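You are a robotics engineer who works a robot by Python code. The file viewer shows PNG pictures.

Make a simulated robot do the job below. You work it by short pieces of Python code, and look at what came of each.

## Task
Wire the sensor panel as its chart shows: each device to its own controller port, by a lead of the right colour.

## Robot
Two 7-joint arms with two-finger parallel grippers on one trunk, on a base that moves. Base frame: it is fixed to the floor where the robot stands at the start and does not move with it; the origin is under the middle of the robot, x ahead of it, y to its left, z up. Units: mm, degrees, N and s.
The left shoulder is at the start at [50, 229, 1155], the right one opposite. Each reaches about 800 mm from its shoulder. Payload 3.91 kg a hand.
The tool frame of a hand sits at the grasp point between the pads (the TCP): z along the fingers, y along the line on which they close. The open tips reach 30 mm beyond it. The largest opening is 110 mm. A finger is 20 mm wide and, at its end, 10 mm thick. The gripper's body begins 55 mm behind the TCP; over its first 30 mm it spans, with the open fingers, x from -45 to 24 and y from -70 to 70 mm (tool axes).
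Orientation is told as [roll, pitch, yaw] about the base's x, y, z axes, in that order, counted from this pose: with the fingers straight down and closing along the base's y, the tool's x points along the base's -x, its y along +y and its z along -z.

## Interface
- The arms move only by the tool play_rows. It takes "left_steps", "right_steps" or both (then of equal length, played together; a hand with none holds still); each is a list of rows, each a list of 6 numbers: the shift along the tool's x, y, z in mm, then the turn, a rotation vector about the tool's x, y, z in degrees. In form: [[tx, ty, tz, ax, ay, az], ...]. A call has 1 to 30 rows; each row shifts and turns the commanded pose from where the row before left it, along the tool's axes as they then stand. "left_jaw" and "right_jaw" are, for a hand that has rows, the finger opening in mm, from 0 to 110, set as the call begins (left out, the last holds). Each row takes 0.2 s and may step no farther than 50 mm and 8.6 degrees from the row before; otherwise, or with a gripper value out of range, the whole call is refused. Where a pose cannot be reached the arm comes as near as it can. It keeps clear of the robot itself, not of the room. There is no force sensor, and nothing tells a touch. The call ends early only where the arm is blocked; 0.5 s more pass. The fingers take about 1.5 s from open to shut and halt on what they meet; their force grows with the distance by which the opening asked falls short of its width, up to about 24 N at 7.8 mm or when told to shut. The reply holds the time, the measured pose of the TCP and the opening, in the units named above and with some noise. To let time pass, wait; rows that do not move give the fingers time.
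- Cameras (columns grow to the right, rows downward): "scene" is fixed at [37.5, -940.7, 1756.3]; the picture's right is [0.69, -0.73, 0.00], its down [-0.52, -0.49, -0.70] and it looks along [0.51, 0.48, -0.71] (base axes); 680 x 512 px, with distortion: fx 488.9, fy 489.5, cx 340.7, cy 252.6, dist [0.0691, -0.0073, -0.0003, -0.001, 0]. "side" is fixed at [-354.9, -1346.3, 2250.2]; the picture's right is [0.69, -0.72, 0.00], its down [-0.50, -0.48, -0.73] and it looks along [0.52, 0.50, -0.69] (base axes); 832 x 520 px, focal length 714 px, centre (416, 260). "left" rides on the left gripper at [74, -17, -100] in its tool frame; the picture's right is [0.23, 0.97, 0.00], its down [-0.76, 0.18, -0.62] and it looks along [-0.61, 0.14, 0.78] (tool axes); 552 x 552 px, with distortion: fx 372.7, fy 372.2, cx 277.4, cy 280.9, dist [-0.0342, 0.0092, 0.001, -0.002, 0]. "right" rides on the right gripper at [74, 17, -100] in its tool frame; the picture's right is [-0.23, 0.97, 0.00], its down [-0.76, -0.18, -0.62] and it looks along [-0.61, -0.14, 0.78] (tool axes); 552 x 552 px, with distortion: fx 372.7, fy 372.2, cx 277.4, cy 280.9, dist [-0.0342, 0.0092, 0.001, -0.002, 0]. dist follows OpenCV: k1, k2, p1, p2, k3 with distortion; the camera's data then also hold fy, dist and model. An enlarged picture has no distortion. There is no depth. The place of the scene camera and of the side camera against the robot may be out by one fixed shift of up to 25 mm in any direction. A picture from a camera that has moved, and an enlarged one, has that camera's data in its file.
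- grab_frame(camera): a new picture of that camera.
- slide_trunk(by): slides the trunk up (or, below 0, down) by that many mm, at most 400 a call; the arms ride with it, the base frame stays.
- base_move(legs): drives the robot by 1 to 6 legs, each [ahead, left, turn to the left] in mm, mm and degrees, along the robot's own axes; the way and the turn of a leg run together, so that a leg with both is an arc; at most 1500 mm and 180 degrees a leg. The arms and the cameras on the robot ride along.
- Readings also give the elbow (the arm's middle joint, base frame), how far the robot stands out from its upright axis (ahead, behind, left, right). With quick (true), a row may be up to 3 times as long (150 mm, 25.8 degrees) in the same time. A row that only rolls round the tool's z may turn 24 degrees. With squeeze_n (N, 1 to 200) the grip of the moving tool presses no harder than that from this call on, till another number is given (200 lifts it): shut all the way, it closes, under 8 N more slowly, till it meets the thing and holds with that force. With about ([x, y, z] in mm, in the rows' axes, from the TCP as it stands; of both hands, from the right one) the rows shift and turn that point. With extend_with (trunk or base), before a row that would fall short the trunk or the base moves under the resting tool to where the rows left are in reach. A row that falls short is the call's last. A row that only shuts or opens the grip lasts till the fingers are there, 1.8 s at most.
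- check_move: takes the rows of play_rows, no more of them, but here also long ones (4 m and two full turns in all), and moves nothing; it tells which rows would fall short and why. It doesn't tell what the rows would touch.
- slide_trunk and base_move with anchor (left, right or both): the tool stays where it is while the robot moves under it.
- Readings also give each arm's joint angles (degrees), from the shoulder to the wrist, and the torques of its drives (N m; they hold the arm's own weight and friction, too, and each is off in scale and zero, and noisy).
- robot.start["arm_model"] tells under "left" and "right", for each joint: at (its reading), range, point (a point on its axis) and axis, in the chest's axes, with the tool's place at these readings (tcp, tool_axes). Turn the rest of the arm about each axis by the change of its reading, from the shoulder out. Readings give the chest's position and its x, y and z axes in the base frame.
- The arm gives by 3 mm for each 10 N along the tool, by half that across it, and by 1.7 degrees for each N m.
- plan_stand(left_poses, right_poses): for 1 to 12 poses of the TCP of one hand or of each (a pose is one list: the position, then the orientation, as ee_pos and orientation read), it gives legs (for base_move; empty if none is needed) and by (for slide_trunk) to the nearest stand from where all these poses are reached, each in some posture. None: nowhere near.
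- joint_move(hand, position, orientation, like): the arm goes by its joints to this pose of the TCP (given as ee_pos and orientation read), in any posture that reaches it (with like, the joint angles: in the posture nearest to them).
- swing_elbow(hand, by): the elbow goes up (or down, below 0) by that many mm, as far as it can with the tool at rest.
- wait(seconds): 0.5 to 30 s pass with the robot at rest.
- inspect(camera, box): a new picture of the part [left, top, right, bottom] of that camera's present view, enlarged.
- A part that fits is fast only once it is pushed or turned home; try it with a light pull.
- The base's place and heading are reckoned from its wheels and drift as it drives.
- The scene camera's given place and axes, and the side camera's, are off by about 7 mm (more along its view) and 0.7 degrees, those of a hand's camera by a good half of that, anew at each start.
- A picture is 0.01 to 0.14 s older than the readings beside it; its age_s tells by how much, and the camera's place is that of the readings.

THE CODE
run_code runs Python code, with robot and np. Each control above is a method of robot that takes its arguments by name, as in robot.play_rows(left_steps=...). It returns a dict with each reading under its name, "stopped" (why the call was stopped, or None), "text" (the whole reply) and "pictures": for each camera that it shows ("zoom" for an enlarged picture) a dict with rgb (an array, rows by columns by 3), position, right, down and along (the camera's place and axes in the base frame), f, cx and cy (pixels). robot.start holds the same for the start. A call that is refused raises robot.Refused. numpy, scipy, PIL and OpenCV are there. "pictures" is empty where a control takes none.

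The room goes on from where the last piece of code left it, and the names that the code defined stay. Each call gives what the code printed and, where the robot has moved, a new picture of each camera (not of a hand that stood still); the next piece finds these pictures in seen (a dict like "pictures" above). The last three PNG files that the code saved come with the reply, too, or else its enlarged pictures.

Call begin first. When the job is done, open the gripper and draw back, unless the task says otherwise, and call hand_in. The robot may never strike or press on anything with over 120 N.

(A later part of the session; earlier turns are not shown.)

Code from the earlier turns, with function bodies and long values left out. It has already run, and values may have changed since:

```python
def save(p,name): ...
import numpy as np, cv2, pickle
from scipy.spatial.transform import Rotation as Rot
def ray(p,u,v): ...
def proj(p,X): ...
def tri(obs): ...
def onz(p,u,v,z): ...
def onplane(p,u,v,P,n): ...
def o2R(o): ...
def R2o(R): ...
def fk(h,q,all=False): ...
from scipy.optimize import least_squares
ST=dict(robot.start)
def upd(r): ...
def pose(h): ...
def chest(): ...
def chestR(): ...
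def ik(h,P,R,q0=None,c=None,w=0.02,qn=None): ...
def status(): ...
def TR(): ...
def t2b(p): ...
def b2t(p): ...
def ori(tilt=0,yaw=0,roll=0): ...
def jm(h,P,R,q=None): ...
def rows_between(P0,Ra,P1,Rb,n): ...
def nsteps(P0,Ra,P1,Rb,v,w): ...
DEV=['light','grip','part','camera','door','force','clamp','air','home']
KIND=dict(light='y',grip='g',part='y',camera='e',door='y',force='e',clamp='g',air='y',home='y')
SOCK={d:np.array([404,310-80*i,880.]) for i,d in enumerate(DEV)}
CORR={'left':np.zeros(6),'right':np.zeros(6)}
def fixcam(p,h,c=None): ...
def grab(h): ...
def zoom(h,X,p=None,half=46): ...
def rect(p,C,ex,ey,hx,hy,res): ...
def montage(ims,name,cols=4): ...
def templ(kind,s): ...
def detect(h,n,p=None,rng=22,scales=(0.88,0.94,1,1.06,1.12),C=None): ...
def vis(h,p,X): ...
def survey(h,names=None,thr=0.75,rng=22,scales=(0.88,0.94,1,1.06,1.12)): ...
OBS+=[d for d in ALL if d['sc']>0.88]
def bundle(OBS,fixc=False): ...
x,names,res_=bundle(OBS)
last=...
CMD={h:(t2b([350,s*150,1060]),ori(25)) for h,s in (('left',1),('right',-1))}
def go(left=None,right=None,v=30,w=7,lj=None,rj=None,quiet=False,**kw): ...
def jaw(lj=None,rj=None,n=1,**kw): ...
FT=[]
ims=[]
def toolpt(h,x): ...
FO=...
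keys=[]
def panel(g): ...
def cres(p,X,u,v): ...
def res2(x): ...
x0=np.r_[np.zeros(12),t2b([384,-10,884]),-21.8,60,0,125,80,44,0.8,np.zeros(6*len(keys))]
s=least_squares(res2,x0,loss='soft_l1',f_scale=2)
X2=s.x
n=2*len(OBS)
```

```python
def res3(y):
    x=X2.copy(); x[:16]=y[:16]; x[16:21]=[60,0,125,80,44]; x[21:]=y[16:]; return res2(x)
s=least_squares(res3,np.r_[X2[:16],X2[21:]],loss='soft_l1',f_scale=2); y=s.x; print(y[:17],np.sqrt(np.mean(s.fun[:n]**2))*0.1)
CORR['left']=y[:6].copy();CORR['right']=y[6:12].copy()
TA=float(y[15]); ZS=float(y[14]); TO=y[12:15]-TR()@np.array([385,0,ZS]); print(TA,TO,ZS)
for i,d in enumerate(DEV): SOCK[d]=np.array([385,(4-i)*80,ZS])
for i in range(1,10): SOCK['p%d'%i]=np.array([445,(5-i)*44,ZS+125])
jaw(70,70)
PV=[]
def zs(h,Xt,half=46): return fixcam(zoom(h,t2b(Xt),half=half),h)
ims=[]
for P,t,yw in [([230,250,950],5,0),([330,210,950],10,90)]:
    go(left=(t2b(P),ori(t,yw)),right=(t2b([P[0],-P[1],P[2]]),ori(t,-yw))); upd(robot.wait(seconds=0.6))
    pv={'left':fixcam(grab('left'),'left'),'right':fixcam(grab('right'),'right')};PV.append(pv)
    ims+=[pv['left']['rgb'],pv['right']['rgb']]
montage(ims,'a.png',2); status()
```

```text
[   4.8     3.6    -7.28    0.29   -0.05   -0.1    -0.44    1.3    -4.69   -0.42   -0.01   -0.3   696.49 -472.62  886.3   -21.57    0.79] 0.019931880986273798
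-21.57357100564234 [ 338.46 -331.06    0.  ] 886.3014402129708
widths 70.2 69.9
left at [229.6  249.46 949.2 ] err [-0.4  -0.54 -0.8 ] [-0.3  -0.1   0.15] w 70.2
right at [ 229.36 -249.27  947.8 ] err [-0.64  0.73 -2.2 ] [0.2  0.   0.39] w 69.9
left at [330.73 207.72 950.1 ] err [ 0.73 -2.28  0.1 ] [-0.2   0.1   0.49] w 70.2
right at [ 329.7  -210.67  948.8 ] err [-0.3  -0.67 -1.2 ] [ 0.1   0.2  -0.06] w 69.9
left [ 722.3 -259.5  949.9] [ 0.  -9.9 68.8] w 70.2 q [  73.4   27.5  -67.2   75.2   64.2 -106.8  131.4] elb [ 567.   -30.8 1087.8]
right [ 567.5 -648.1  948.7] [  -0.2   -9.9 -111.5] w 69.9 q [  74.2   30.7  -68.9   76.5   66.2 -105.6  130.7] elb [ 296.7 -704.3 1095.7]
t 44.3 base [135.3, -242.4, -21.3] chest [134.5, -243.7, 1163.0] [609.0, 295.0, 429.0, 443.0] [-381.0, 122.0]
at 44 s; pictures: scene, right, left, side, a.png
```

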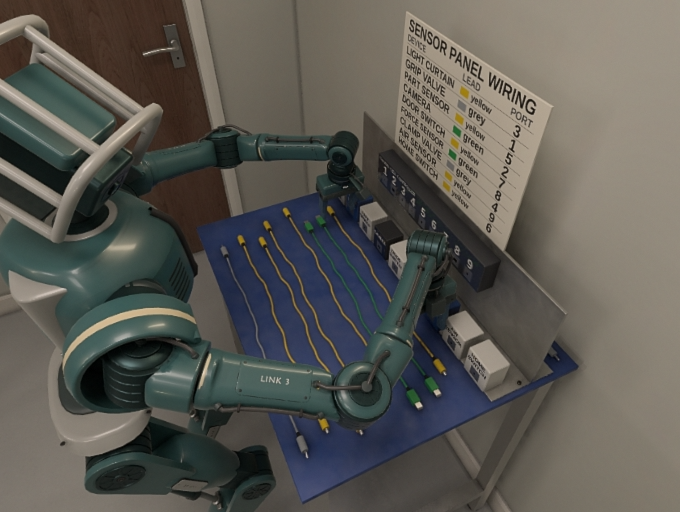

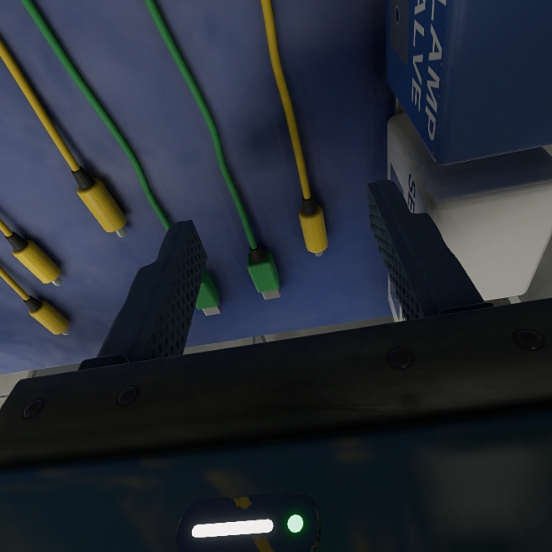

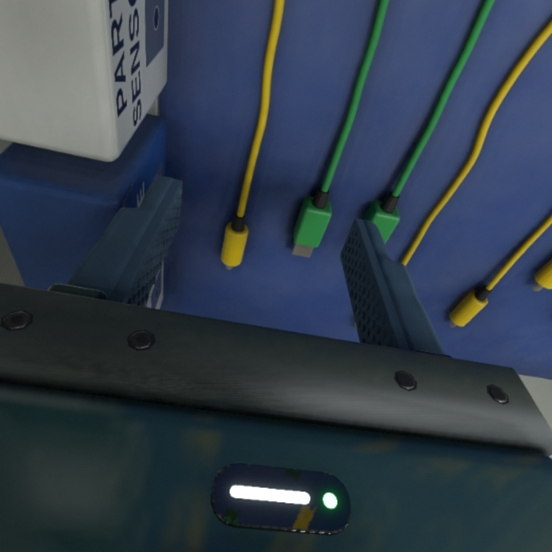

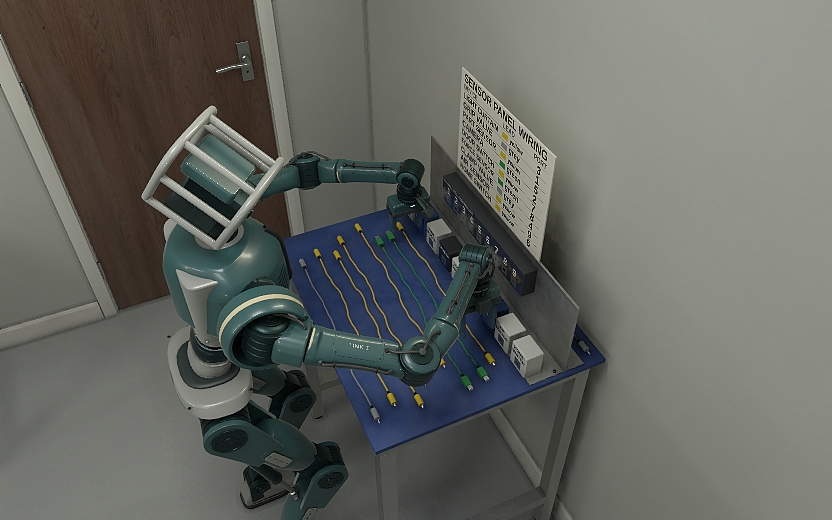

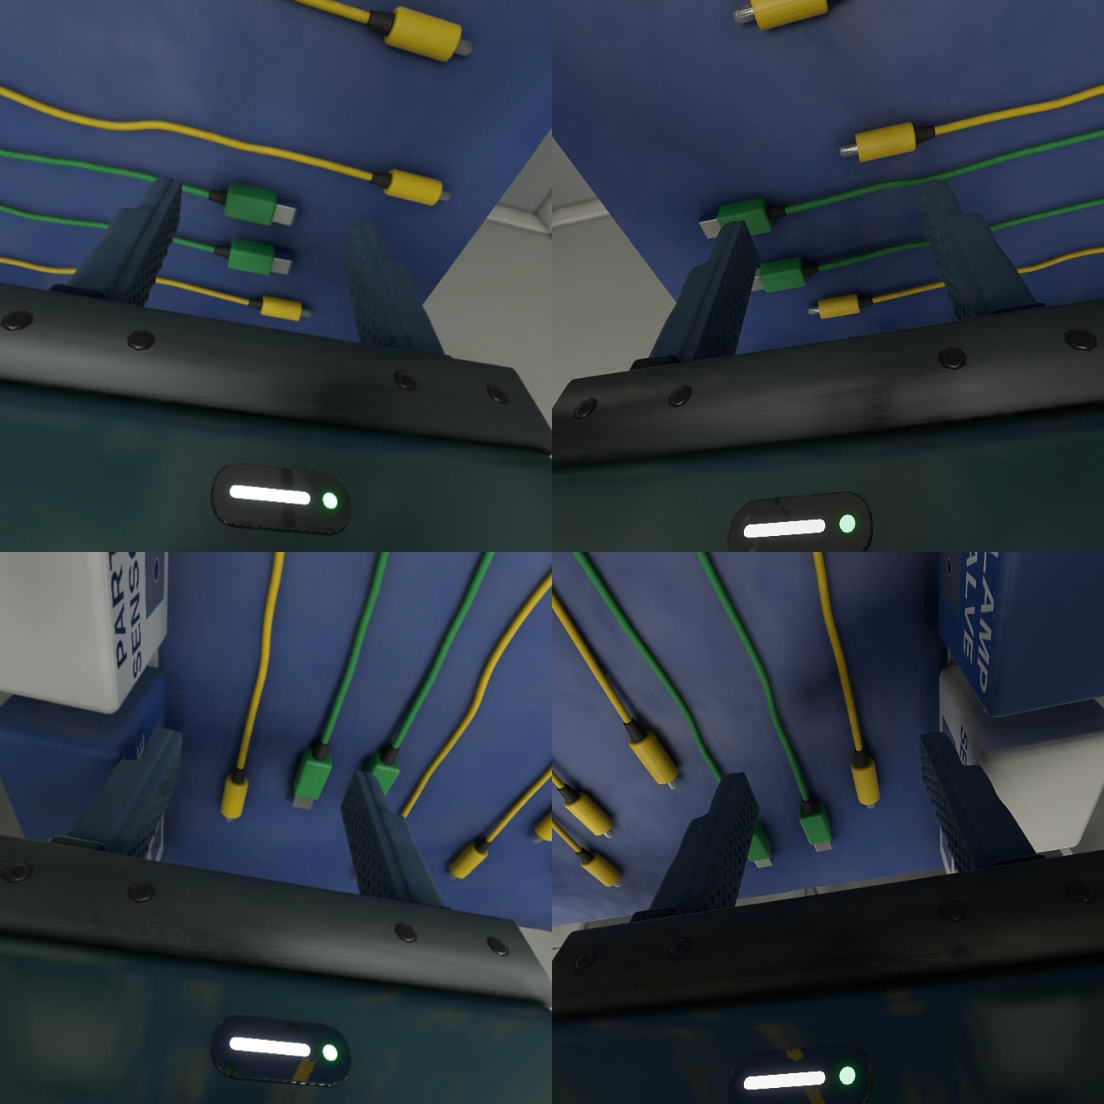

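```python
def cmask(rgb,kind):
    a=rgb.astype(np.float32); R,G,B=a[...,0],a[...,1],a[...,2]; S=R+G+B+12
    if kind=='y': return ((R-B)/S>0.12)&((G-B)/S>0.08)&(R>30)
    if kind=='e': return ((G-R)/S>0.13)&((G-B)/S>0.05)&(G>22)
    if kind=='g': return ((B-R)/S<0.085)&(S>150)
def blob(p,kind,uv,up=3):
    rgb=p['rgb']; 
    if up>1: rgb=cv2.resize(rgb,None,fx=up,fy=up,interpolation=cv2.INTER_LINEAR)
    m=cmask(rgb,kind).astype(np.uint8); m=cv2.morphologyEx(m,cv2.MORPH_OPEN,np.ones((5,5),np.uint8))
    n,lab,st,ce=cv2.connectedComponentsWithStats(m)
    ys,xs=np.nonzero(m); k=np.argmin((xs-uv[0]*up)**2+(ys-uv[1]*up)**2); i=lab[ys[k],xs[k]]
    pts=np.stack(np.nonzero(lab==i)[::-1],1).astype(np.float32)
    return (cv2.convexHull(pts)[:,0,:]+0.5)/up-0.5
TH=np.linspace(0,2*np.pi,48,endpoint=False); DIRS=np.stack([np.cos(TH),np.sin(TH)])
def bodypts(kind,dims):
    # local frame: x toward pin, y sideways, z up; origin at body centre
    if kind=='e':
        L,W,H=dims; r=1.5; o=[]
        for sx in(-1,1):
            for sy in(-1,1):
                for sz in(-1,1):
                    for d in ([1,0,0],[0,1,0],[0,0,1],[.707,.707,0],[.707,0,.707],[0,.707,.707],[.577,.577,.577]):
                        o.append(np.array([sx,sy,sz])*(np.array([L/2-r,W/2-r,H/2-r])+r*np.array(d)))
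        return np.array(o)
    L,D=dims[:2]; return np.array([[sx*L/2,D/2*np.cos(t),D/2*np.sin(t)] for sx in(-1,1) for t in TH])
def silres(p,hull,W):
    uv=proj(p,W); z=(W.mean(0)-p['position'])@p['along']
    return ((uv@DIRS).max(0)-(hull@DIRS).max(0))*z/p['f']
def Rzd(a): return Rot.from_euler('z',a,degrees=True).as_matrix()
def fitmulti(kind,views,x0):
    hs=[blob(p,kind,uv) for p,uv in views]
    def f(x):
        W=(bodypts(kind,x[4:])@Rzd(x[3]).T+x[:3])@TR().T+TO
        return np.concatenate([silres(p,hh,W) for (p,_),hh in zip(views,hs)])
    s=least_squares(f,x0,loss='soft_l1',f_scale=0.3); return s.x,np.sqrt(np.mean(s.fun**2))
L0,L1,R0_,R1=PV[0]['left'],PV[1]['left'],PV[0]['right'],PV[1]['right']
print('y5L',fitmulti('y',[(L0,(281,308)),(L1,(233,247))],[338,280,865,90,30,16]))
print('y5R',fitmulti('y',[(R0_,(286,307)),(R1,(313,232))],[338,-270,865,-90,30,16]))
print('y4R',fitmulti('y',[(R0_,(334,142)),(R1,(101,208))],[220,-230,865,-90,30,16]))
print('y3L',fitmulti('y',[(L0,(423,34)),(L1,(469,308))],[170,300,865,90,30,16]))
print('g2L',fitmulti('e',[(L0,(250,257)),(L1,(312,225))],[300,270,865,90,30,20,16]))
print('g2R',fitmulti('e',[(R0_,(230,274)),(R1,(264,275))],[300,-300,865,-90,30,20,16]))
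print('dev top',b2t(onplane(L1,115,158,t2b([385,0,0]),TR()[:,0])),b2t(onplane(R1,438,163,t2b([385,0,0]),TR()[:,0])))
```

```text
y5L (array([341.17, 280.84, 866.92,  89.94,  27.53,  12.97]), np.float64(0.43891051467517933))
y5R (array([ 340.05, -268.84,  866.67,  -90.08,   26.96,   13.15]), np.float64(0.6902442574834812))
y4R (array([ 226.98, -222.36,  866.65,  -90.12,   26.8 ,   13.38]), np.float64(0.6812380921135651))
y3L (array([161.26, 298.46, 866.62,  90.55,  27.05,  13.22]), np.float64(0.4736360500291878))
g2L (array([298.66, 250.73, 867.07,  90.31,  27.5 ,  15.54,  12.35]), np.float64(0.25423607109253527))
g2R (array([ 301.27, -298.36,  866.69,  -90.52,   27.03,   15.79,   11.89]), np.float64(0.6539972519124366))
dev top [385.   189.14 936.06] [ 385.   -190.43  936.81]
at 44 s; pictures: none, as the robot has not moved
```

```python
ZT=860.3
DIM={'y':[27.3,13.1],'g':[27.3,13.1],'e':[27.4,15.8,12.2]}
def settle(h,P,R,n=3,tol=0.35,quiet=False):
    for i in range(n):
        Pm,Rm=pose(h); e=P-Pm; er=Rot.from_matrix(R@Rm.T).as_rotvec()
        if np.linalg.norm(e)<tol and np.degrees(np.linalg.norm(er))<0.25: break
        if np.linalg.norm(e)>6: print('big error, no settle',e@TR());break
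        go(**{h:(CMD[h][0]+e,Rot.from_rotvec(er).as_matrix()@CMD[h][1])},quiet=True)
    Pm,Rm=pose(h)
    if not quiet: print(h,'settled',i,b2t(Pm),'err',(Pm-P)@TR(),np.degrees(Rot.from_matrix(Rm@R.T).as_rotvec())@TR(),'cmd off',(CMD[h][0]-P)@TR())
def grasp_pose(c,yaw,tilt,clear=1.0,front=9.0):
    # c: plug centre (F,L); front pad corner 'front' mm ahead of plug centre; rear corner 'clear' above table
    R=ori(tilt,yaw); d=TR()@Rzd(yaw)[:,0]; t=np.radians(tilt)
    fc=t2b([c[0],c[1],ZT+clear+20*np.sin(t)])+front*d
    return fc-R@np.array([-10,0,30.]),R
def fit_table(h,kind,c,yaw,p=None,show=None):
    z0=ZT+DIM[kind][-1]/2; z=zs(h,[c[0],c[1],z0],half=56)
    hull=blob(z,kind,proj(z,t2b([c[0],c[1],z0])),up=1); B=bodypts(kind,DIM[kind])
    W=lambda x:(B@Rzd(x[2]).T+np.array([x[0],x[1],z0]))@TR().T+TO
    s=least_squares(lambda x:silres(z,hull,W(x)),[c[0],c[1],yaw],loss='soft_l1',f_scale=0.3)
    im=z['rgb'].copy(); cv2.polylines(im,[cv2.convexHull(proj(z,W(s.x)).astype(np.float32)).round().astype(np.int32)],True,(255,0,0),1)
    print(h,'plug',s.x,'rms',np.sqrt(np.mean(s.fun**2)).round(2)); return s.x,im
go(left=(t2b([320,240,975]),ori(10,90)),right=(t2b([250,-210,1000]),ori(10,-60)),lj=30,rj=70)
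P,R=grasp_pose([341,281],90,10); go(left=(P+[0,0,35],R),right=(t2b([200,-250,1000]),ori(10,0))); settle('left',P+[0,0,35],R)
c,im=fit_table('left','y',[341,281],90); montage([im],'a.png')
```

```text
left at [319.62 238.81 973.7 ] err [-0.38 -1.19 -1.3 ] [-0.1  -0.    0.37] w 30.1
right at [ 249.74 -209.7   999.6 ] err [-0.26  0.3  -0.4 ] [-0.37  0.24  0.2 ] w 69.9
left at [339.82 274.22 926.2 ] err [-1.18 -0.73 -1.38] [-0.1  -0.    0.37] w 30.1
right at [ 198.73 -248.48  999.1 ] err [-1.27  1.52 -0.9 ] [ 0.   -0.2   0.37] w 69.9
left settled 2 [341.62 275.36 928.  ] err [0.62 0.42 0.42] [ 0.2  -0.2  -0.26] cmd off [-0.39  2.34  0.94]
left plug [340.7  280.74  89.72] rms 0.22
at 50 s; pictures: scene, right, left, side, a.png
```

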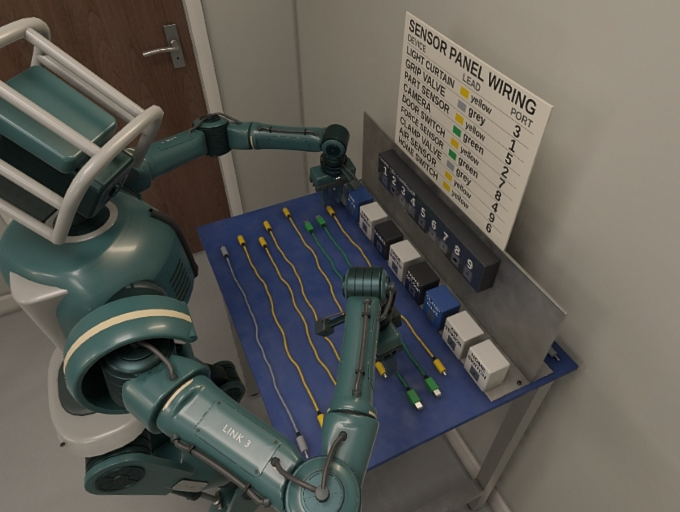

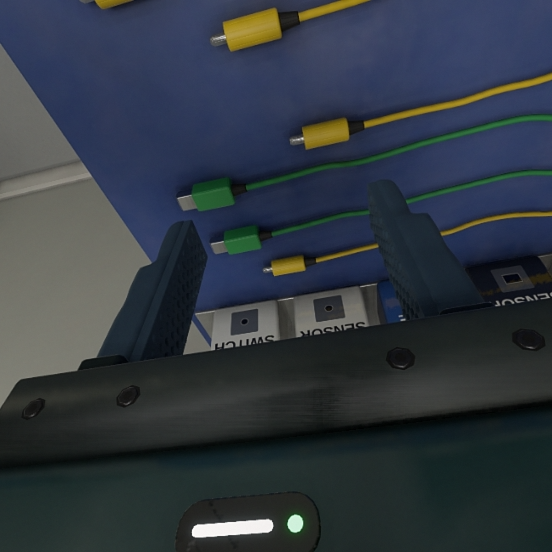

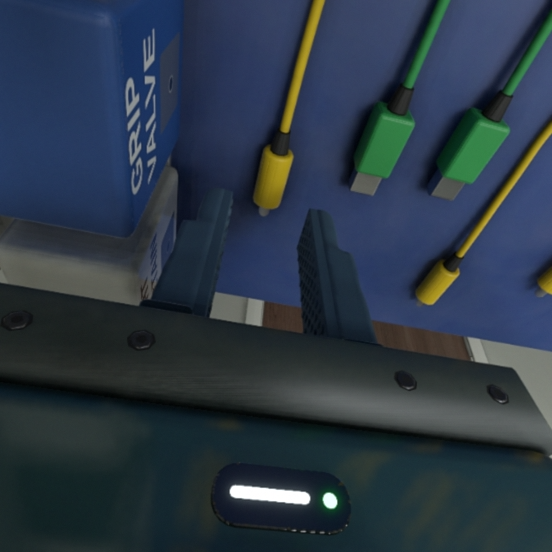

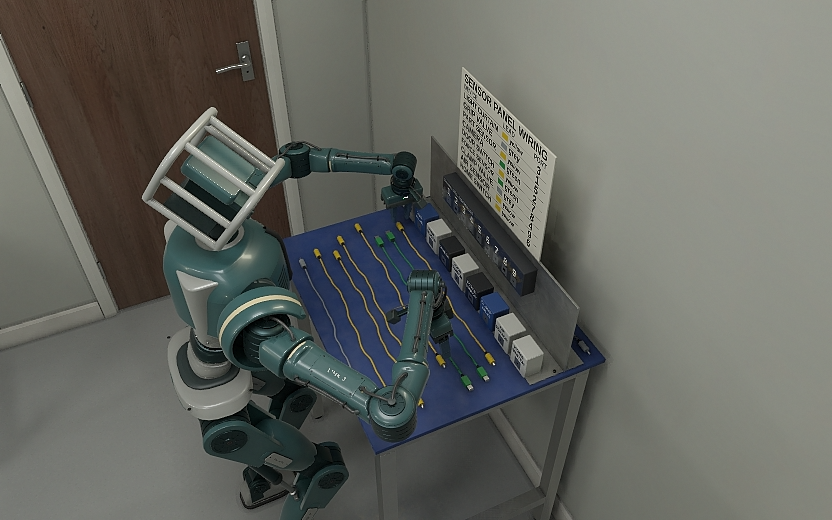

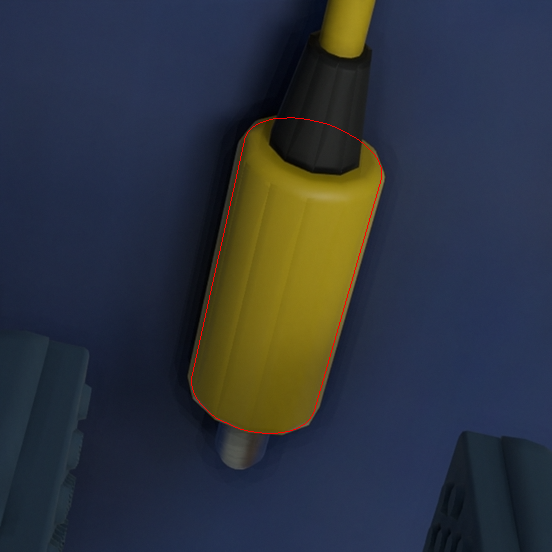

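```python
ZT=860.0; DIM={'y':[28,14],'g':[28,14],'e':[28,16,13]}
_bp=bodypts
def bodypts(kind,dims):
    if kind=='e': return _bp(kind,dims)
    L,D=dims[:2]; r=1.5
    return np.array([[sx*(L/2-r+r*a),(D/2-r+r*b)*np.cos(t),(D/2-r+r*b)*np.sin(t)] for sx in(-1,1) for t in TH for a,b in((1,0),(.707,.707),(0,1))])
c,im=fit_table('left','y',c[:2],c[2])
P,R=grasp_pose(c[:2],c[2],10); off=CMD['left'][0]-pose('left')[0]
go(left=(P+off+[0,0,8],R),v=12); settle('left',P+[0,0,8],R)
go(left=(CMD['left'][0]-[0,0,8],CMD['left'][1]),v=5); settle('left',P,R,n=2,tol=0.6)
p0=grab('left'); c2,im2=fit_table('left','y',c[:2],c[2])
jaw(lj=0); upd(robot.wait(seconds=0.5)); print(b2t(pose('left')[0]))
z=zs('left',[c[0],c[1],867],half=56)
go(left=(CMD['left'][0]+[0,0,25],CMD['left'][1]),v=10)
z2=zs('left',[c[0],c[1],892],half=56)
montage([im,im2,z['rgb'],z2['rgb']],'a.png',2)
```

```text
left plug [340.69 280.63  89.77] rms 0.2
left at [339.91 273.72 899.5 ] err [ 0.26 -2.78 -1.3 ] [-0.1   0.1   0.02] w 30.1
left settled 2 [339.63 273.07 899.5 ] err [-1.04 -1.51 -0.78] [-0.2  0.   0.1] cmd off [-0.61 -0.55  1.17]
left at [340.11 272.93 893.2 ] err [ 0.05 -1.09 -0.25] [-0.7  -0.1   0.19] w 30.1
left settled 1 [342.63 275.54 892.9 ] err [1.96 0.97 0.62] [0.1  0.29 0.05] cmd off [1.04 2.19 0.33]
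left plug [340.5  280.05  89.61] rms 0.19
widths 12.5 69.9
[342.24 275.71 891.9 ]
left at [342.53 274.43 917.8 ] err [ 0.82 -2.33  0.19] [-0.4  -0.1   0.29] w 12.5
at 56 s; pictures: scene, left, side, a.png
```

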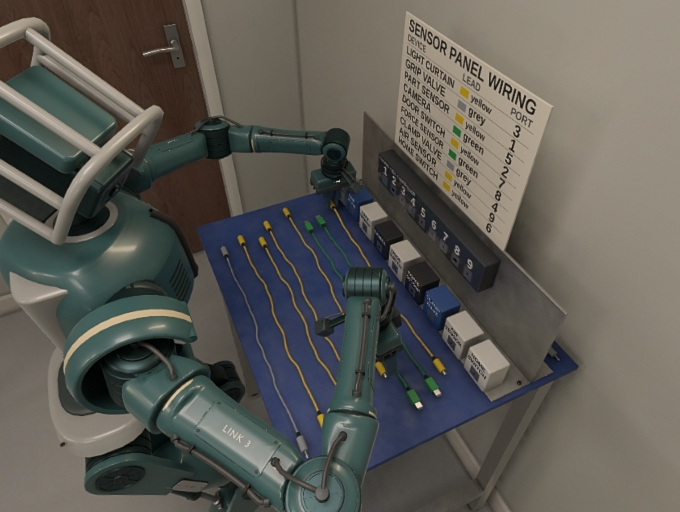

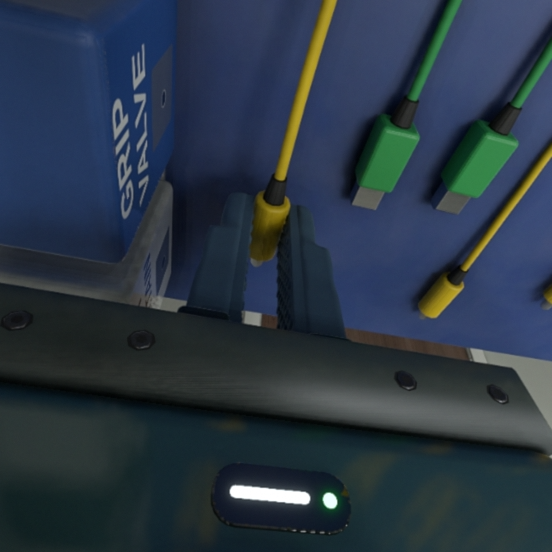

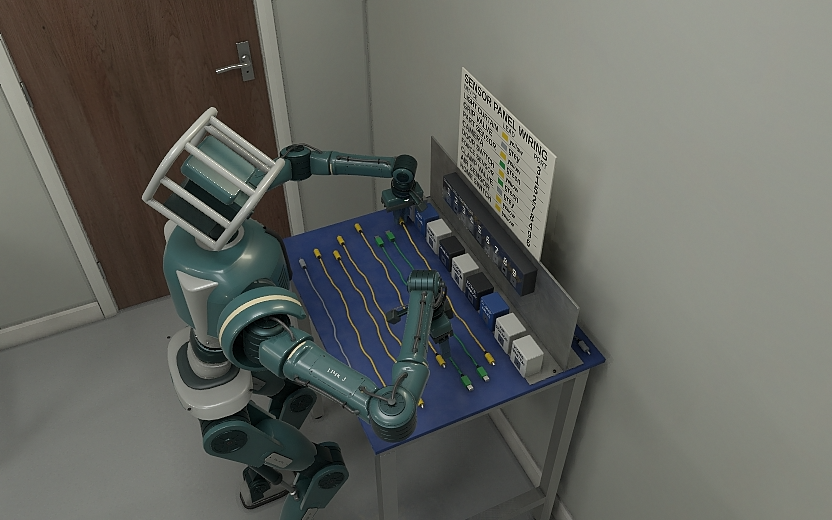

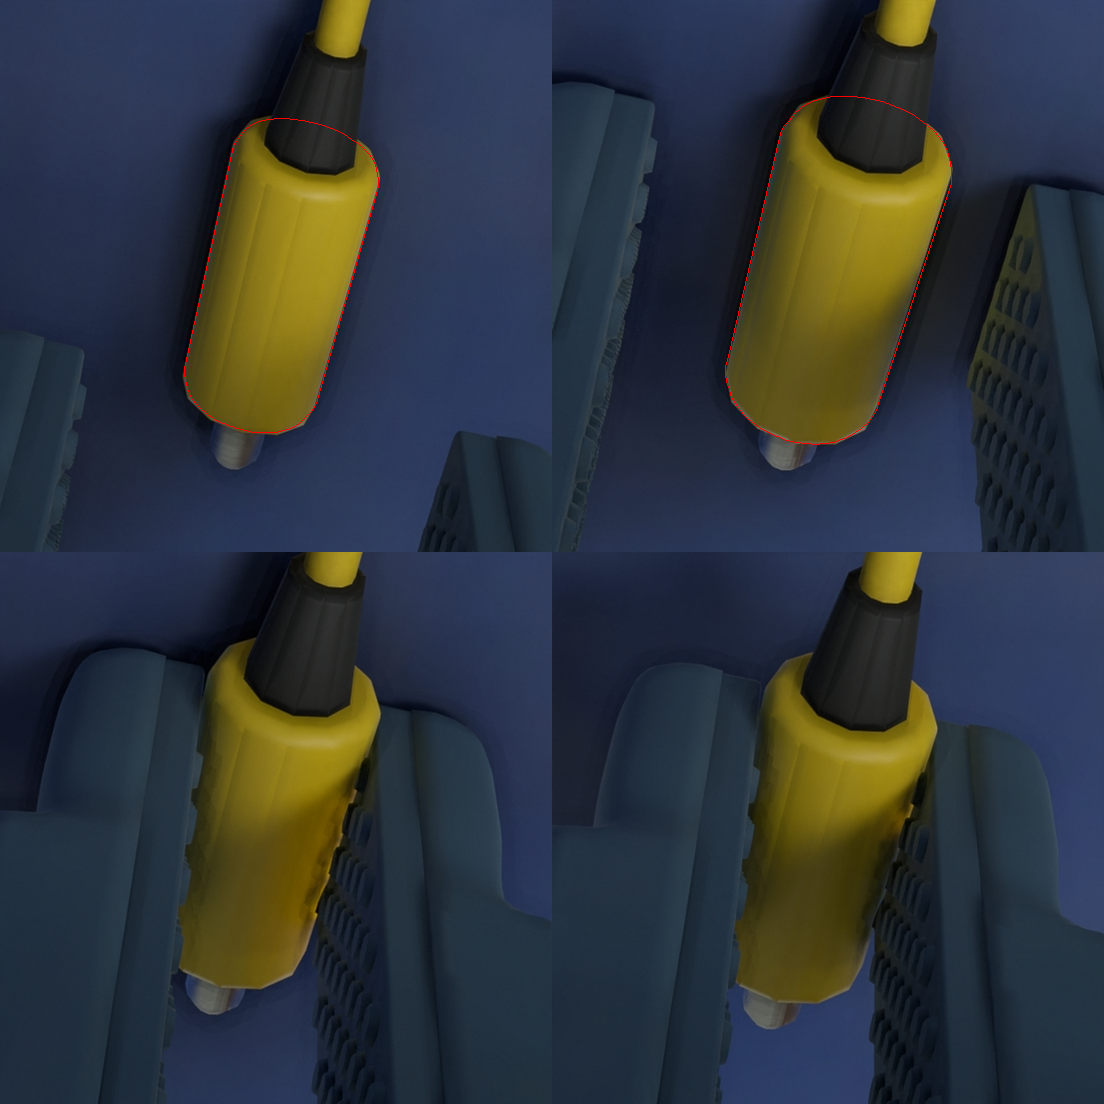

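```python
Pg=t2b([342.24,275.71,891.9]); Rg=pose('left')[1]
HELD={}
HELD['left']=dict(kind='y',c=Rg.T@(t2b([342.3,280.05,867])-Pg),R=Rg.T@TR()@Rzd(89.8)); print(HELD)
go(left=(t2b([310,250,970]),ori(10,70)),v=20)
go(left=(t2b([280,60,960]),ori(10,0)),right=(t2b([280,-170,960]),ori(10,80)),v=20)
for i in range(6):
    upd(robot.wait(seconds=0.5)); print(b2t(pose('left')[0]),b2t(pose('right')[0]),ST['chest position'])
```

```text
{'left': {'kind': 'y', 'c': array([ 0.09, -0.13, 25.27]), 'R': array([[-0.98,  0.  , -0.18],
       [-0.  ,  1.  ,  0.  ],
       [ 0.18,  0.  , -0.98]])}}
left at [309.1  249.92 969.7 ] err [-0.9  -0.08 -0.3 ] [-0.53  0.3   0.39] w 12.5
left at [281.46  57.37 962.5 ] err [ 1.46 -2.63  2.5 ] [-0.39 -0.4  -0.1 ] w 12.5
right at [ 279.78 -169.01  960.7 ] err [-0.22  0.99  0.7 ] [-0.3   0.05  0.07] w 69.9
[281.52  57.5  962.4 ] [ 279.76 -169.23  960.6 ] [134.9, -244.6, 1159.9]
[281.52  57.5  962.4 ] [ 279.8  -169.32  960.6 ] [134.9, -244.6, 1159.9]
[281.52  57.5  962.5 ] [ 279.8  -169.32  960.7 ] [134.9, -244.6, 1159.9]
[281.52  57.5  962.5 ] [ 279.76 -169.23  960.7 ] [134.9, -244.6, 1159.9]
[281.52  57.5  962.5 ] [ 279.76 -169.23  960.7 ] [134.9, -244.6, 1159.9]
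[281.52  57.5  962.5 ] [ 279.76 -169.23  960.7 ] [134.9, -244.6, 1159.9]
at 64 s; pictures: scene, right, left, side
```

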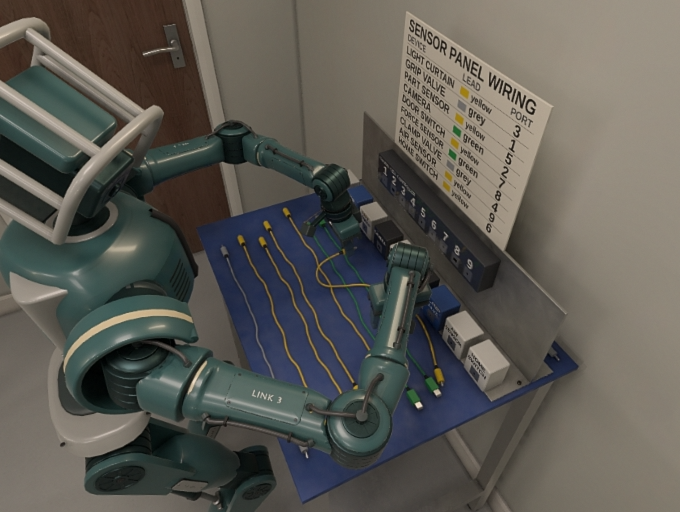

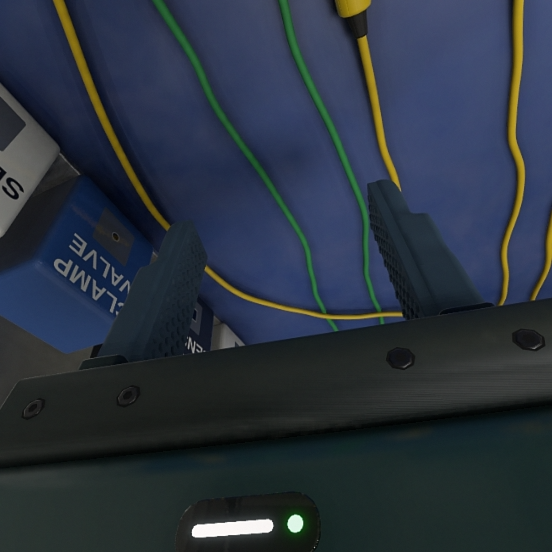

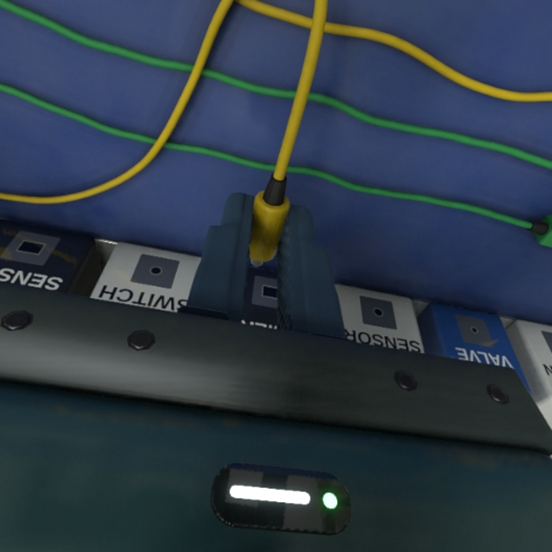

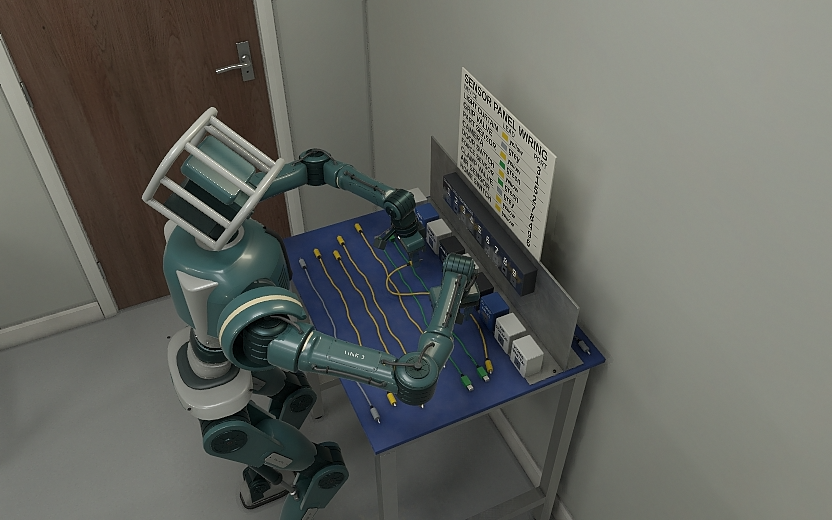

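```python
go(right=(t2b([270,-110,980]),ori(60,85)),rj=110,v=20)
upd(robot.wait(seconds=0.5))
def held_pose(h):
    P,R=pose(h); H=HELD[h]; return P+R@H['c'],R@H['R']
C,Rp=held_pose('left'); z=fixcam(zoom('right',C,half=46),'right')
im=z['rgb'].copy(); W=bodypts('y',DIM['y'])@Rp.T+C
cv2.polylines(im,[cv2.convexHull(proj(z,W).astype(np.float32)).round().astype(np.int32)],True,(255,0,0),1)
im2=rect(z,C,Rp[:,0],-Rp[:,2],30,30,0.1)
montage([im,im2],'a.png',2); status()
```

```text
right at [ 269.7  -108.69  977.9 ] err [-0.3   1.31 -2.1 ] [0.02 0.2  0.32] w 110.1
left [ 621.4 -381.1  962.5] [ -0.4 -10.4 -21.4] w 12.5 q [ 81.6  21.2 -81.2  91.1  72.7 -91.8  68.2] elb [ 571.8  -67.7 1119.1]
right [ 549.3 -531.4  977.8] [  0.5 -60.   63.4] w 110.1 q [ 56.1  49.9 -58.8  95.9 117.6 -56.9 -58.6] elb [ 185.4 -752.  1048.2]
t 67.0 base [135.3, -242.4, -21.3] chest [134.9, -244.6, 1159.9] [561.0, 295.0, 385.0, 528.0] [-380.0, 123.0]
at 67 s; pictures: scene, right, side, a.png
```

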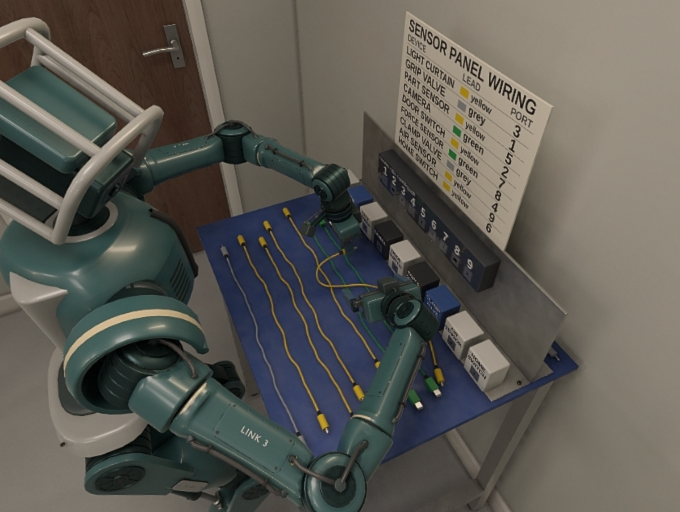

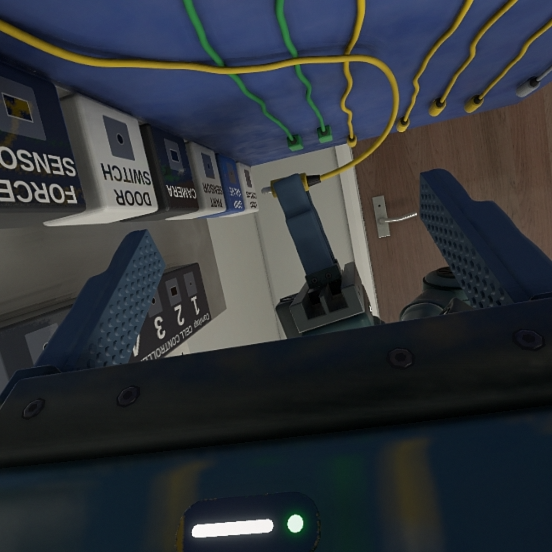

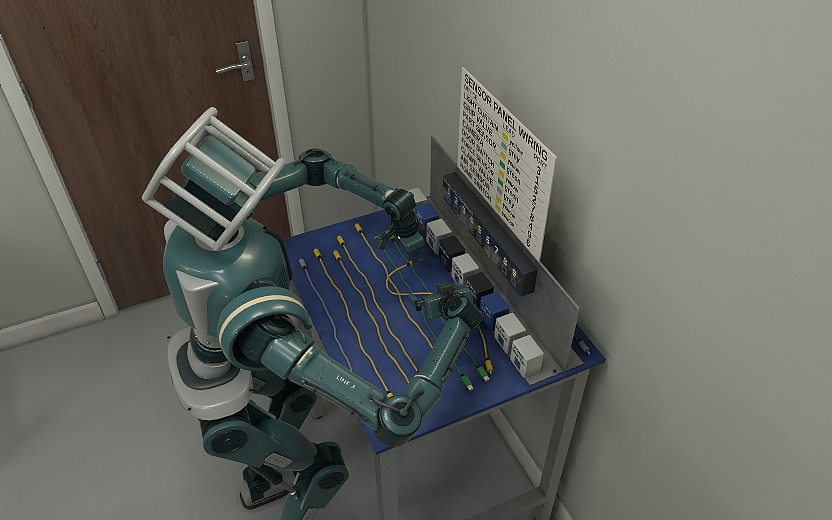

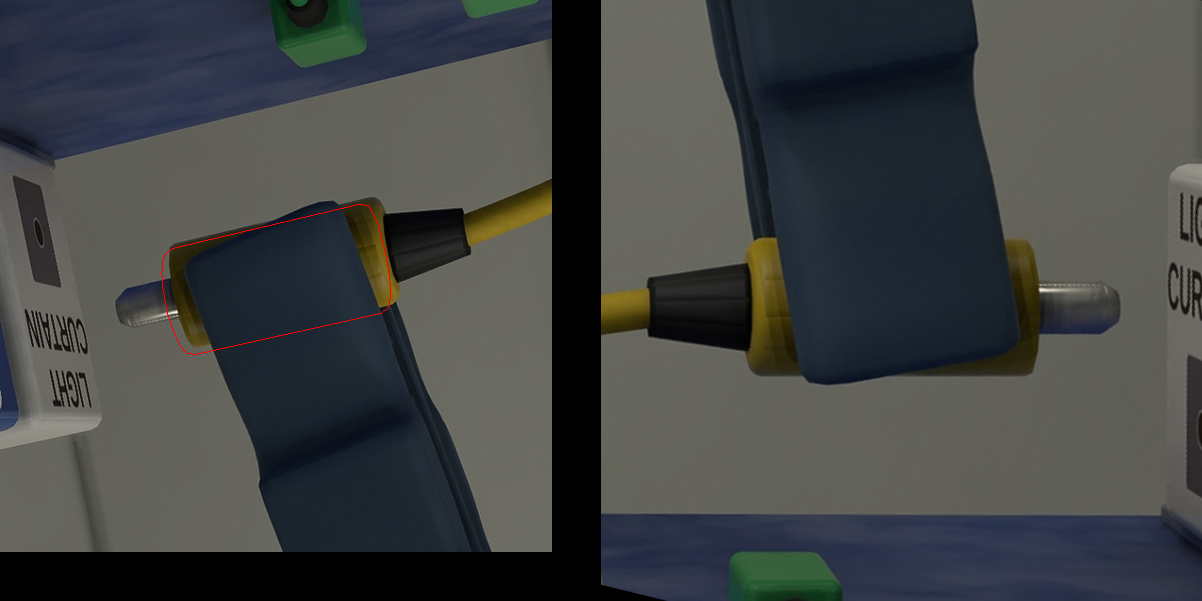

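```python
PIN={'y':8.5,'g':13,'e':12}
PLUGGED=set()
def locate(h,names=None,rng=13,thr=0.88,show=None,sig=(1.0,0.2),verbose=True):
    # returns rigid correction (Rc,tc): true = Rc@(read-c0)+c0+t
    p=grab(h); obs=[]
    for n in names or SOCK:
        if n in PLUGGED: continue
        if vis(h,p,t2b(SOCK[n])):
            d=detect(h,n,p,rng+(5 if KIND[n]=='e' else 0),(0.94,)); 
            if show is not None: show.append(cv2.resize(d['im'],(200,200)))
            if d['sc']>thr: obs.append(d)
    c0=fixcam(p,h)['position']
    def cam(d,x):
        q=dict(fixcam(d['cam'],h)); Rc=Rot.from_rotvec(np.radians(x[3:])).as_matrix()
        q['position']=q['position']+x[:3]
        for k in('right','down','along'): q[k]=Rc@q[k]
        return q
    def f(x):
        o=[]
        for d in obs: o+=cres(cam(d,x),t2b(SOCK[d['n']]),d['u'],d['v'])
        return np.r_[np.array(o)/0.06,x[:3]/sig[0],x[3:]/sig[1]]
    s=least_squares(f,np.zeros(6),loss='soft_l1',f_scale=3)
    if verbose: print(h,'locate',[d['n'] for d in obs],s.x[:3]@TR(),s.x[3:]@TR(),'rms',np.sqrt(np.mean(s.fun[:-6]**2))*0.06 if obs else None)
    return (Rot.from_rotvec(np.radians(s.x[3:])).as_matrix(),c0,s.x[:3],len(obs))
def app(cor,X): return cor[0]@(X-cor[1])+cor[1]+cor[2]
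def tip(h,cor=None):
    C,Rp=held_pose(h); X=C+Rp[:,0]*(14+PIN[HELD[h]['kind']])
    return b2t(app(cor,X) if cor else X)
def tool_for(h,tipT,Rp=None):
    H=HELD[h]; Rp=TR() if Rp is None else Rp; R=Rp@H['R'].T
    C=t2b(tipT)-Rp[:,0]*(14+PIN[H['kind']]); return C-R@H['c'],R
def shift(h,d,v=10,quiet=True,**kw): return go(**{h:(CMD[h][0]+TR()@np.array(d,float),CMD[h][1])},v=v,quiet=quiet,**kw)
go(right=(t2b([290,-170,980]),ori(50,70)),v=20)
go(left=tool_for('left',SOCK['door']-[40,0,-10]),v=20)
go(left=tool_for('left',SOCK['door']-[15,0,0]),v=10)
print(tip('left')-SOCK['door'])
for d in ([0,1,0],[0,1,0],[0,1,0],[0,-1,0],[0,-1,0],[0,-1,0],[0,0,1],[0,0,1],[0,0,-1],[0,0,-1],[1,0,0],[1,0,0],[1,0,0],[1,0,0],[0,0,0],[0,0,0]):
    shift('left',d); print(d,tip('left')-SOCK['door'],np.array(ST['left_orientation']),np.array(ST['left_joint angles']),ST['chest position'],ST['time_s'])
ims=[];cor=locate('left',show=ims); print(tip('left',cor)-SOCK['door']); montage(ims,'a.png')
```

```text
right at [ 289.09 -168.88  979.3 ] err [-0.91  1.12 -0.7 ] [0.14 0.09 0.33] w 110.1
left at [319.53  -0.27 921.7 ] err [ 1.37 -0.32  0.5 ] [-0.3   0.1   0.25] w 12.5
left at [344.52  -0.93 912.9 ] err [ 1.36 -0.97  1.7 ] [-0.39 -0.    0.23] w 12.5
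[-13.64  -1.04   1.7 ]
[0, 1, 0] [-13.45  -0.43   1.4 ] [ -0.2 -10.1 -21.3] [ 78.8   4.5 -82.9  62.6  68.8 -84.6  57.7] [134.9, -244.5, 1159.9] 71.3
[0, 1, 0] [-12.72   2.34   1.6 ] [ -0.2 -10.1 -21.3] [ 78.7   4.9 -82.9  63.   68.8 -84.7  57.8] [135.0, -244.4, 1159.9] 71.8
[0, 1, 0] [-13.09   2.73   0.5 ] [ -0.2 -10.1 -21.3] [ 78.7   5.  -82.9  63.   68.8 -84.7  57.6] [134.9, -244.5, 1159.9] 72.3
[0, -1, 0] [-13.17   1.3    0.7 ] [ -0.2 -10.1 -21.3] [ 78.7   4.9 -82.9  63.   68.8 -84.7  57.8] [134.9, -244.6, 1159.9] 72.7
[0, -1, 0] [-13.47   0.43   0.2 ] [ -0.2 -10.1 -21.3] [ 78.7   4.5 -82.9  62.6  68.8 -84.7  57.6] [134.9, -244.6, 1159.9] 73.1
[0, -1, 0] [-13.64   0.04   1.2 ] [ -0.2 -10.1 -21.3] [ 78.7   4.5 -82.9  62.6  68.7 -84.7  57.8] [134.9, -244.6, 1159.9] 73.6
[0, 0, 1] [-13.27  -1.43   1.4 ] [ -0.2 -10.1 -21.3] [ 78.8   4.5 -82.8  62.7  68.8 -84.8  57.8] [134.9, -244.6, 1159.9] 74.0
[0, 0, 1] [-13.82  -0.03   2.7 ] [ -0.2 -10.1 -21.3] [ 78.9   4.5 -82.8  62.7  68.8 -84.9  57.8] [134.9, -244.6, 1159.9] 74.4
[0, 0, -1] [-14.59  -1.63   0.9 ] [ -0.2 -10.1 -21.3] [ 78.8   4.5 -82.8  62.7  68.7 -84.8  57.8] [134.9, -244.6, 1159.9] 74.9
[0, 0, -1] [-14.39  -1.87   0.4 ] [ -0.2 -10.1 -21.3] [ 78.7   4.5 -82.8  62.6  68.7 -84.7  57.8] [134.9, -244.6, 1159.9] 75.4
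[1, 0, 0] [-11.73  -0.71   0.4 ] [ -0.2 -10.1 -21.3] [ 78.7   4.4 -82.8  62.2  68.7 -84.6  57.4] [135.0, -244.6, 1159.9] 75.9
[1, 0, 0] [-11.78  -0.3    0.9 ] [ -0.2 -10.1 -21.3] [ 78.7   4.2 -82.8  61.8  68.7 -84.6  57.2] [134.9, -244.6, 1159.9] 76.4
[1, 0, 0] [-9.74 -1.11  0.2 ] [ -0.2 -10.1 -21.3] [ 78.7   4.  -82.7  61.4  68.7 -84.5  57. ] [134.9, -244.6, 1159.9] 76.9
[1, 0, 0] [-9.85 -0.83 -0.1 ] [ -0.2 -10.1 -21.3] [ 78.7   3.9 -82.7  61.   68.7 -84.4  56.7] [135.0, -244.6, 1159.9] 77.4
[0, 0, 0] [-9.91 -0.96  0.1 ] [ -0.2 -10.1 -21.3] [ 78.8   3.9 -82.7  61.   68.7 -84.4  56.7] [134.9, -244.6, 1159.9] 77.7
[0, 0, 0] [-9.91 -0.96  0.1 ] [ -0.2 -10.1 -21.3] [ 78.8   3.9 -82.7  61.   68.7 -84.4  56.7] [134.9, -244.6, 1159.9] 78.0
left locate ['camera', 'force'] [ 0.69 -0.45 -0.65] [-0.07  0.   -0.04] rms 0.0027015435148736353
[-9.21 -1.66 -0.57]
at 78 s; pictures: scene, right, left, side, a.png
```

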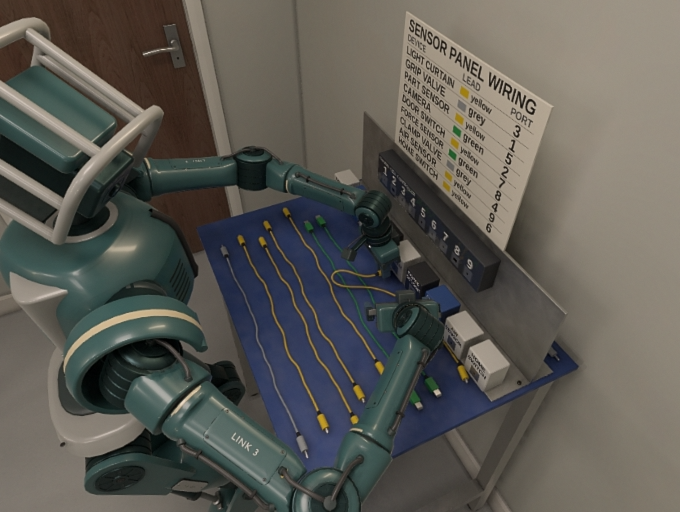

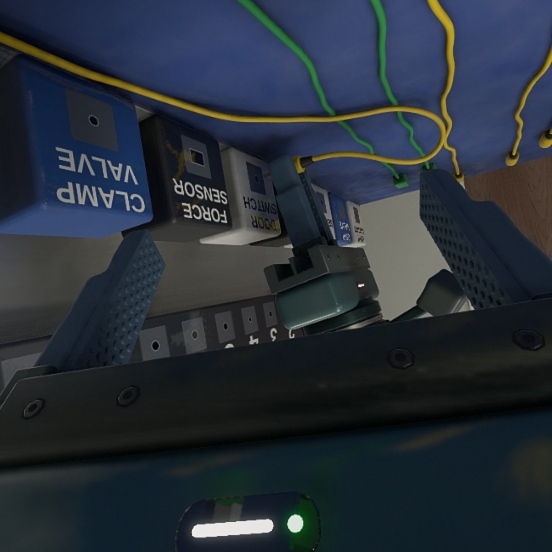

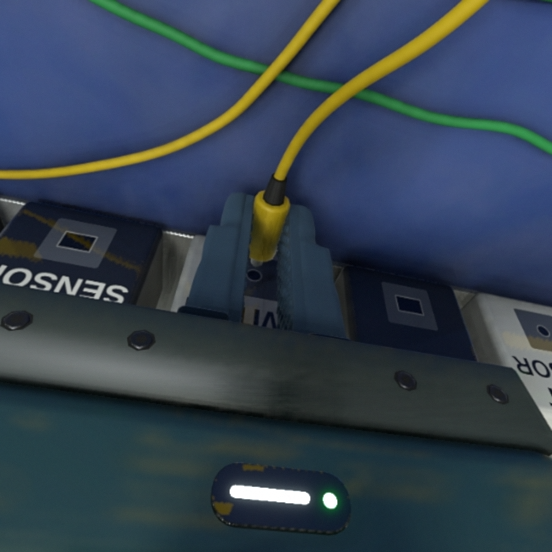

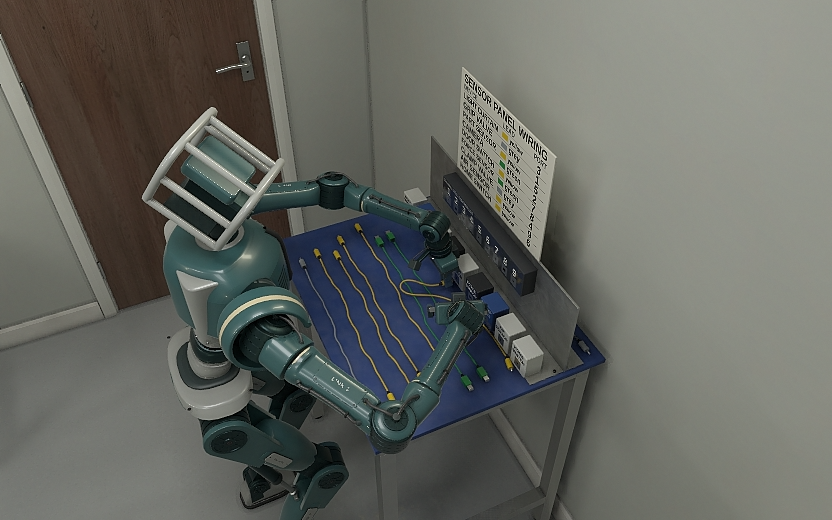

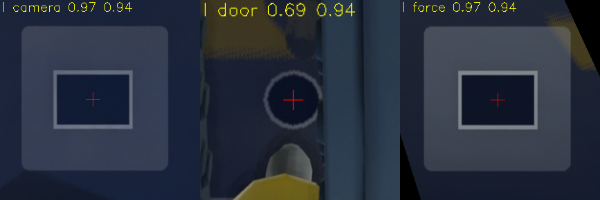

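```python
def fktip(h):
    cp,cR=chest(); Pk,Rk=fk(h,ST[h+'_joint angles']); H=HELD[h]; P=cp+cR@Pk; R=cR@Rk
    return b2t(P+R@(H['c']+H['R'][:,0]*(14+PIN[H['kind']])))
for d in ([0,1,0],[0,0.5,0],[0,0.5,0],[0,-0.5,0],[0,-0.5,0],[0,0,0.5],[0,0,0.5],[0,0,-0.5],[0,0,-0.5],[2,0,0],[2,0,0]):
    shift('left',d); cor=locate('left',verbose=False); print(d,'vis',tip('left',cor)-SOCK['door'],cor[3],'read',tip('left')-SOCK['door'],'fk',fktip('left')-SOCK['door'])
```

```text
[0, 1, 0] vis [-9.2  -1.67 -0.69] 2 read [-9.91 -0.96 -0.  ] fk [-7.93 -1.18  0.4 ]
[0, 0.5, 0] vis [-9.57  1.31  0.25] 2 read [-10.16   1.31   0.3 ] fk [-8.87  0.4  -0.33]
[0, 0.5, 0] vis [-9.59  1.29  0.19] 2 read [-10.12   1.21   0.2 ] fk [-8.84  0.34 -0.33]
[0, -0.5, 0] vis [-9.6   1.27  0.06] 2 read [-10.12   1.21   0.1 ] fk [-8.84  0.34 -0.33]
[0, -0.5, 0] vis [-9.61  1.24  0.19] 2 read [-10.22   1.18   0.2 ] fk [-8.84  0.34 -0.33]
[0, 0, 0.5] vis [-7.95  0.41  1.84] 2 read [-8.95  0.71  1.6 ] fk [-8.81 -0.1   1.17]
[0, 0, 0.5] vis [-7.95  0.58  1.95] 2 read [-8.9   0.84  1.7 ] fk [-8.81 -0.1   1.17]
[0, 0, -0.5] vis [-7.91  0.63  2.03] 2 read [-8.9   0.84  1.7 ] fk [-8.81 -0.1   1.17]
[0, 0, -0.5] vis [-9.35 -0.35  0.77] 2 read [-8.94 -0.69  0.7 ] fk [-8.93 -0.45 -0.16]
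[2, 0, 0] vis [-7.3  -1.6   0.66] 2 read [-8.59 -0.76  0.7 ] fk [-7.39 -0.75  0.5 ]
[2, 0, 0] vis [-5.17 -1.69  1.04] 2 read [-5.06 -0.98  1.2 ] fk [-4.38 -0.67  1.11]
at 83 s; pictures: scene, left, side, 340_zoom.png, 341_zoom.png, 342_zoom.png
```

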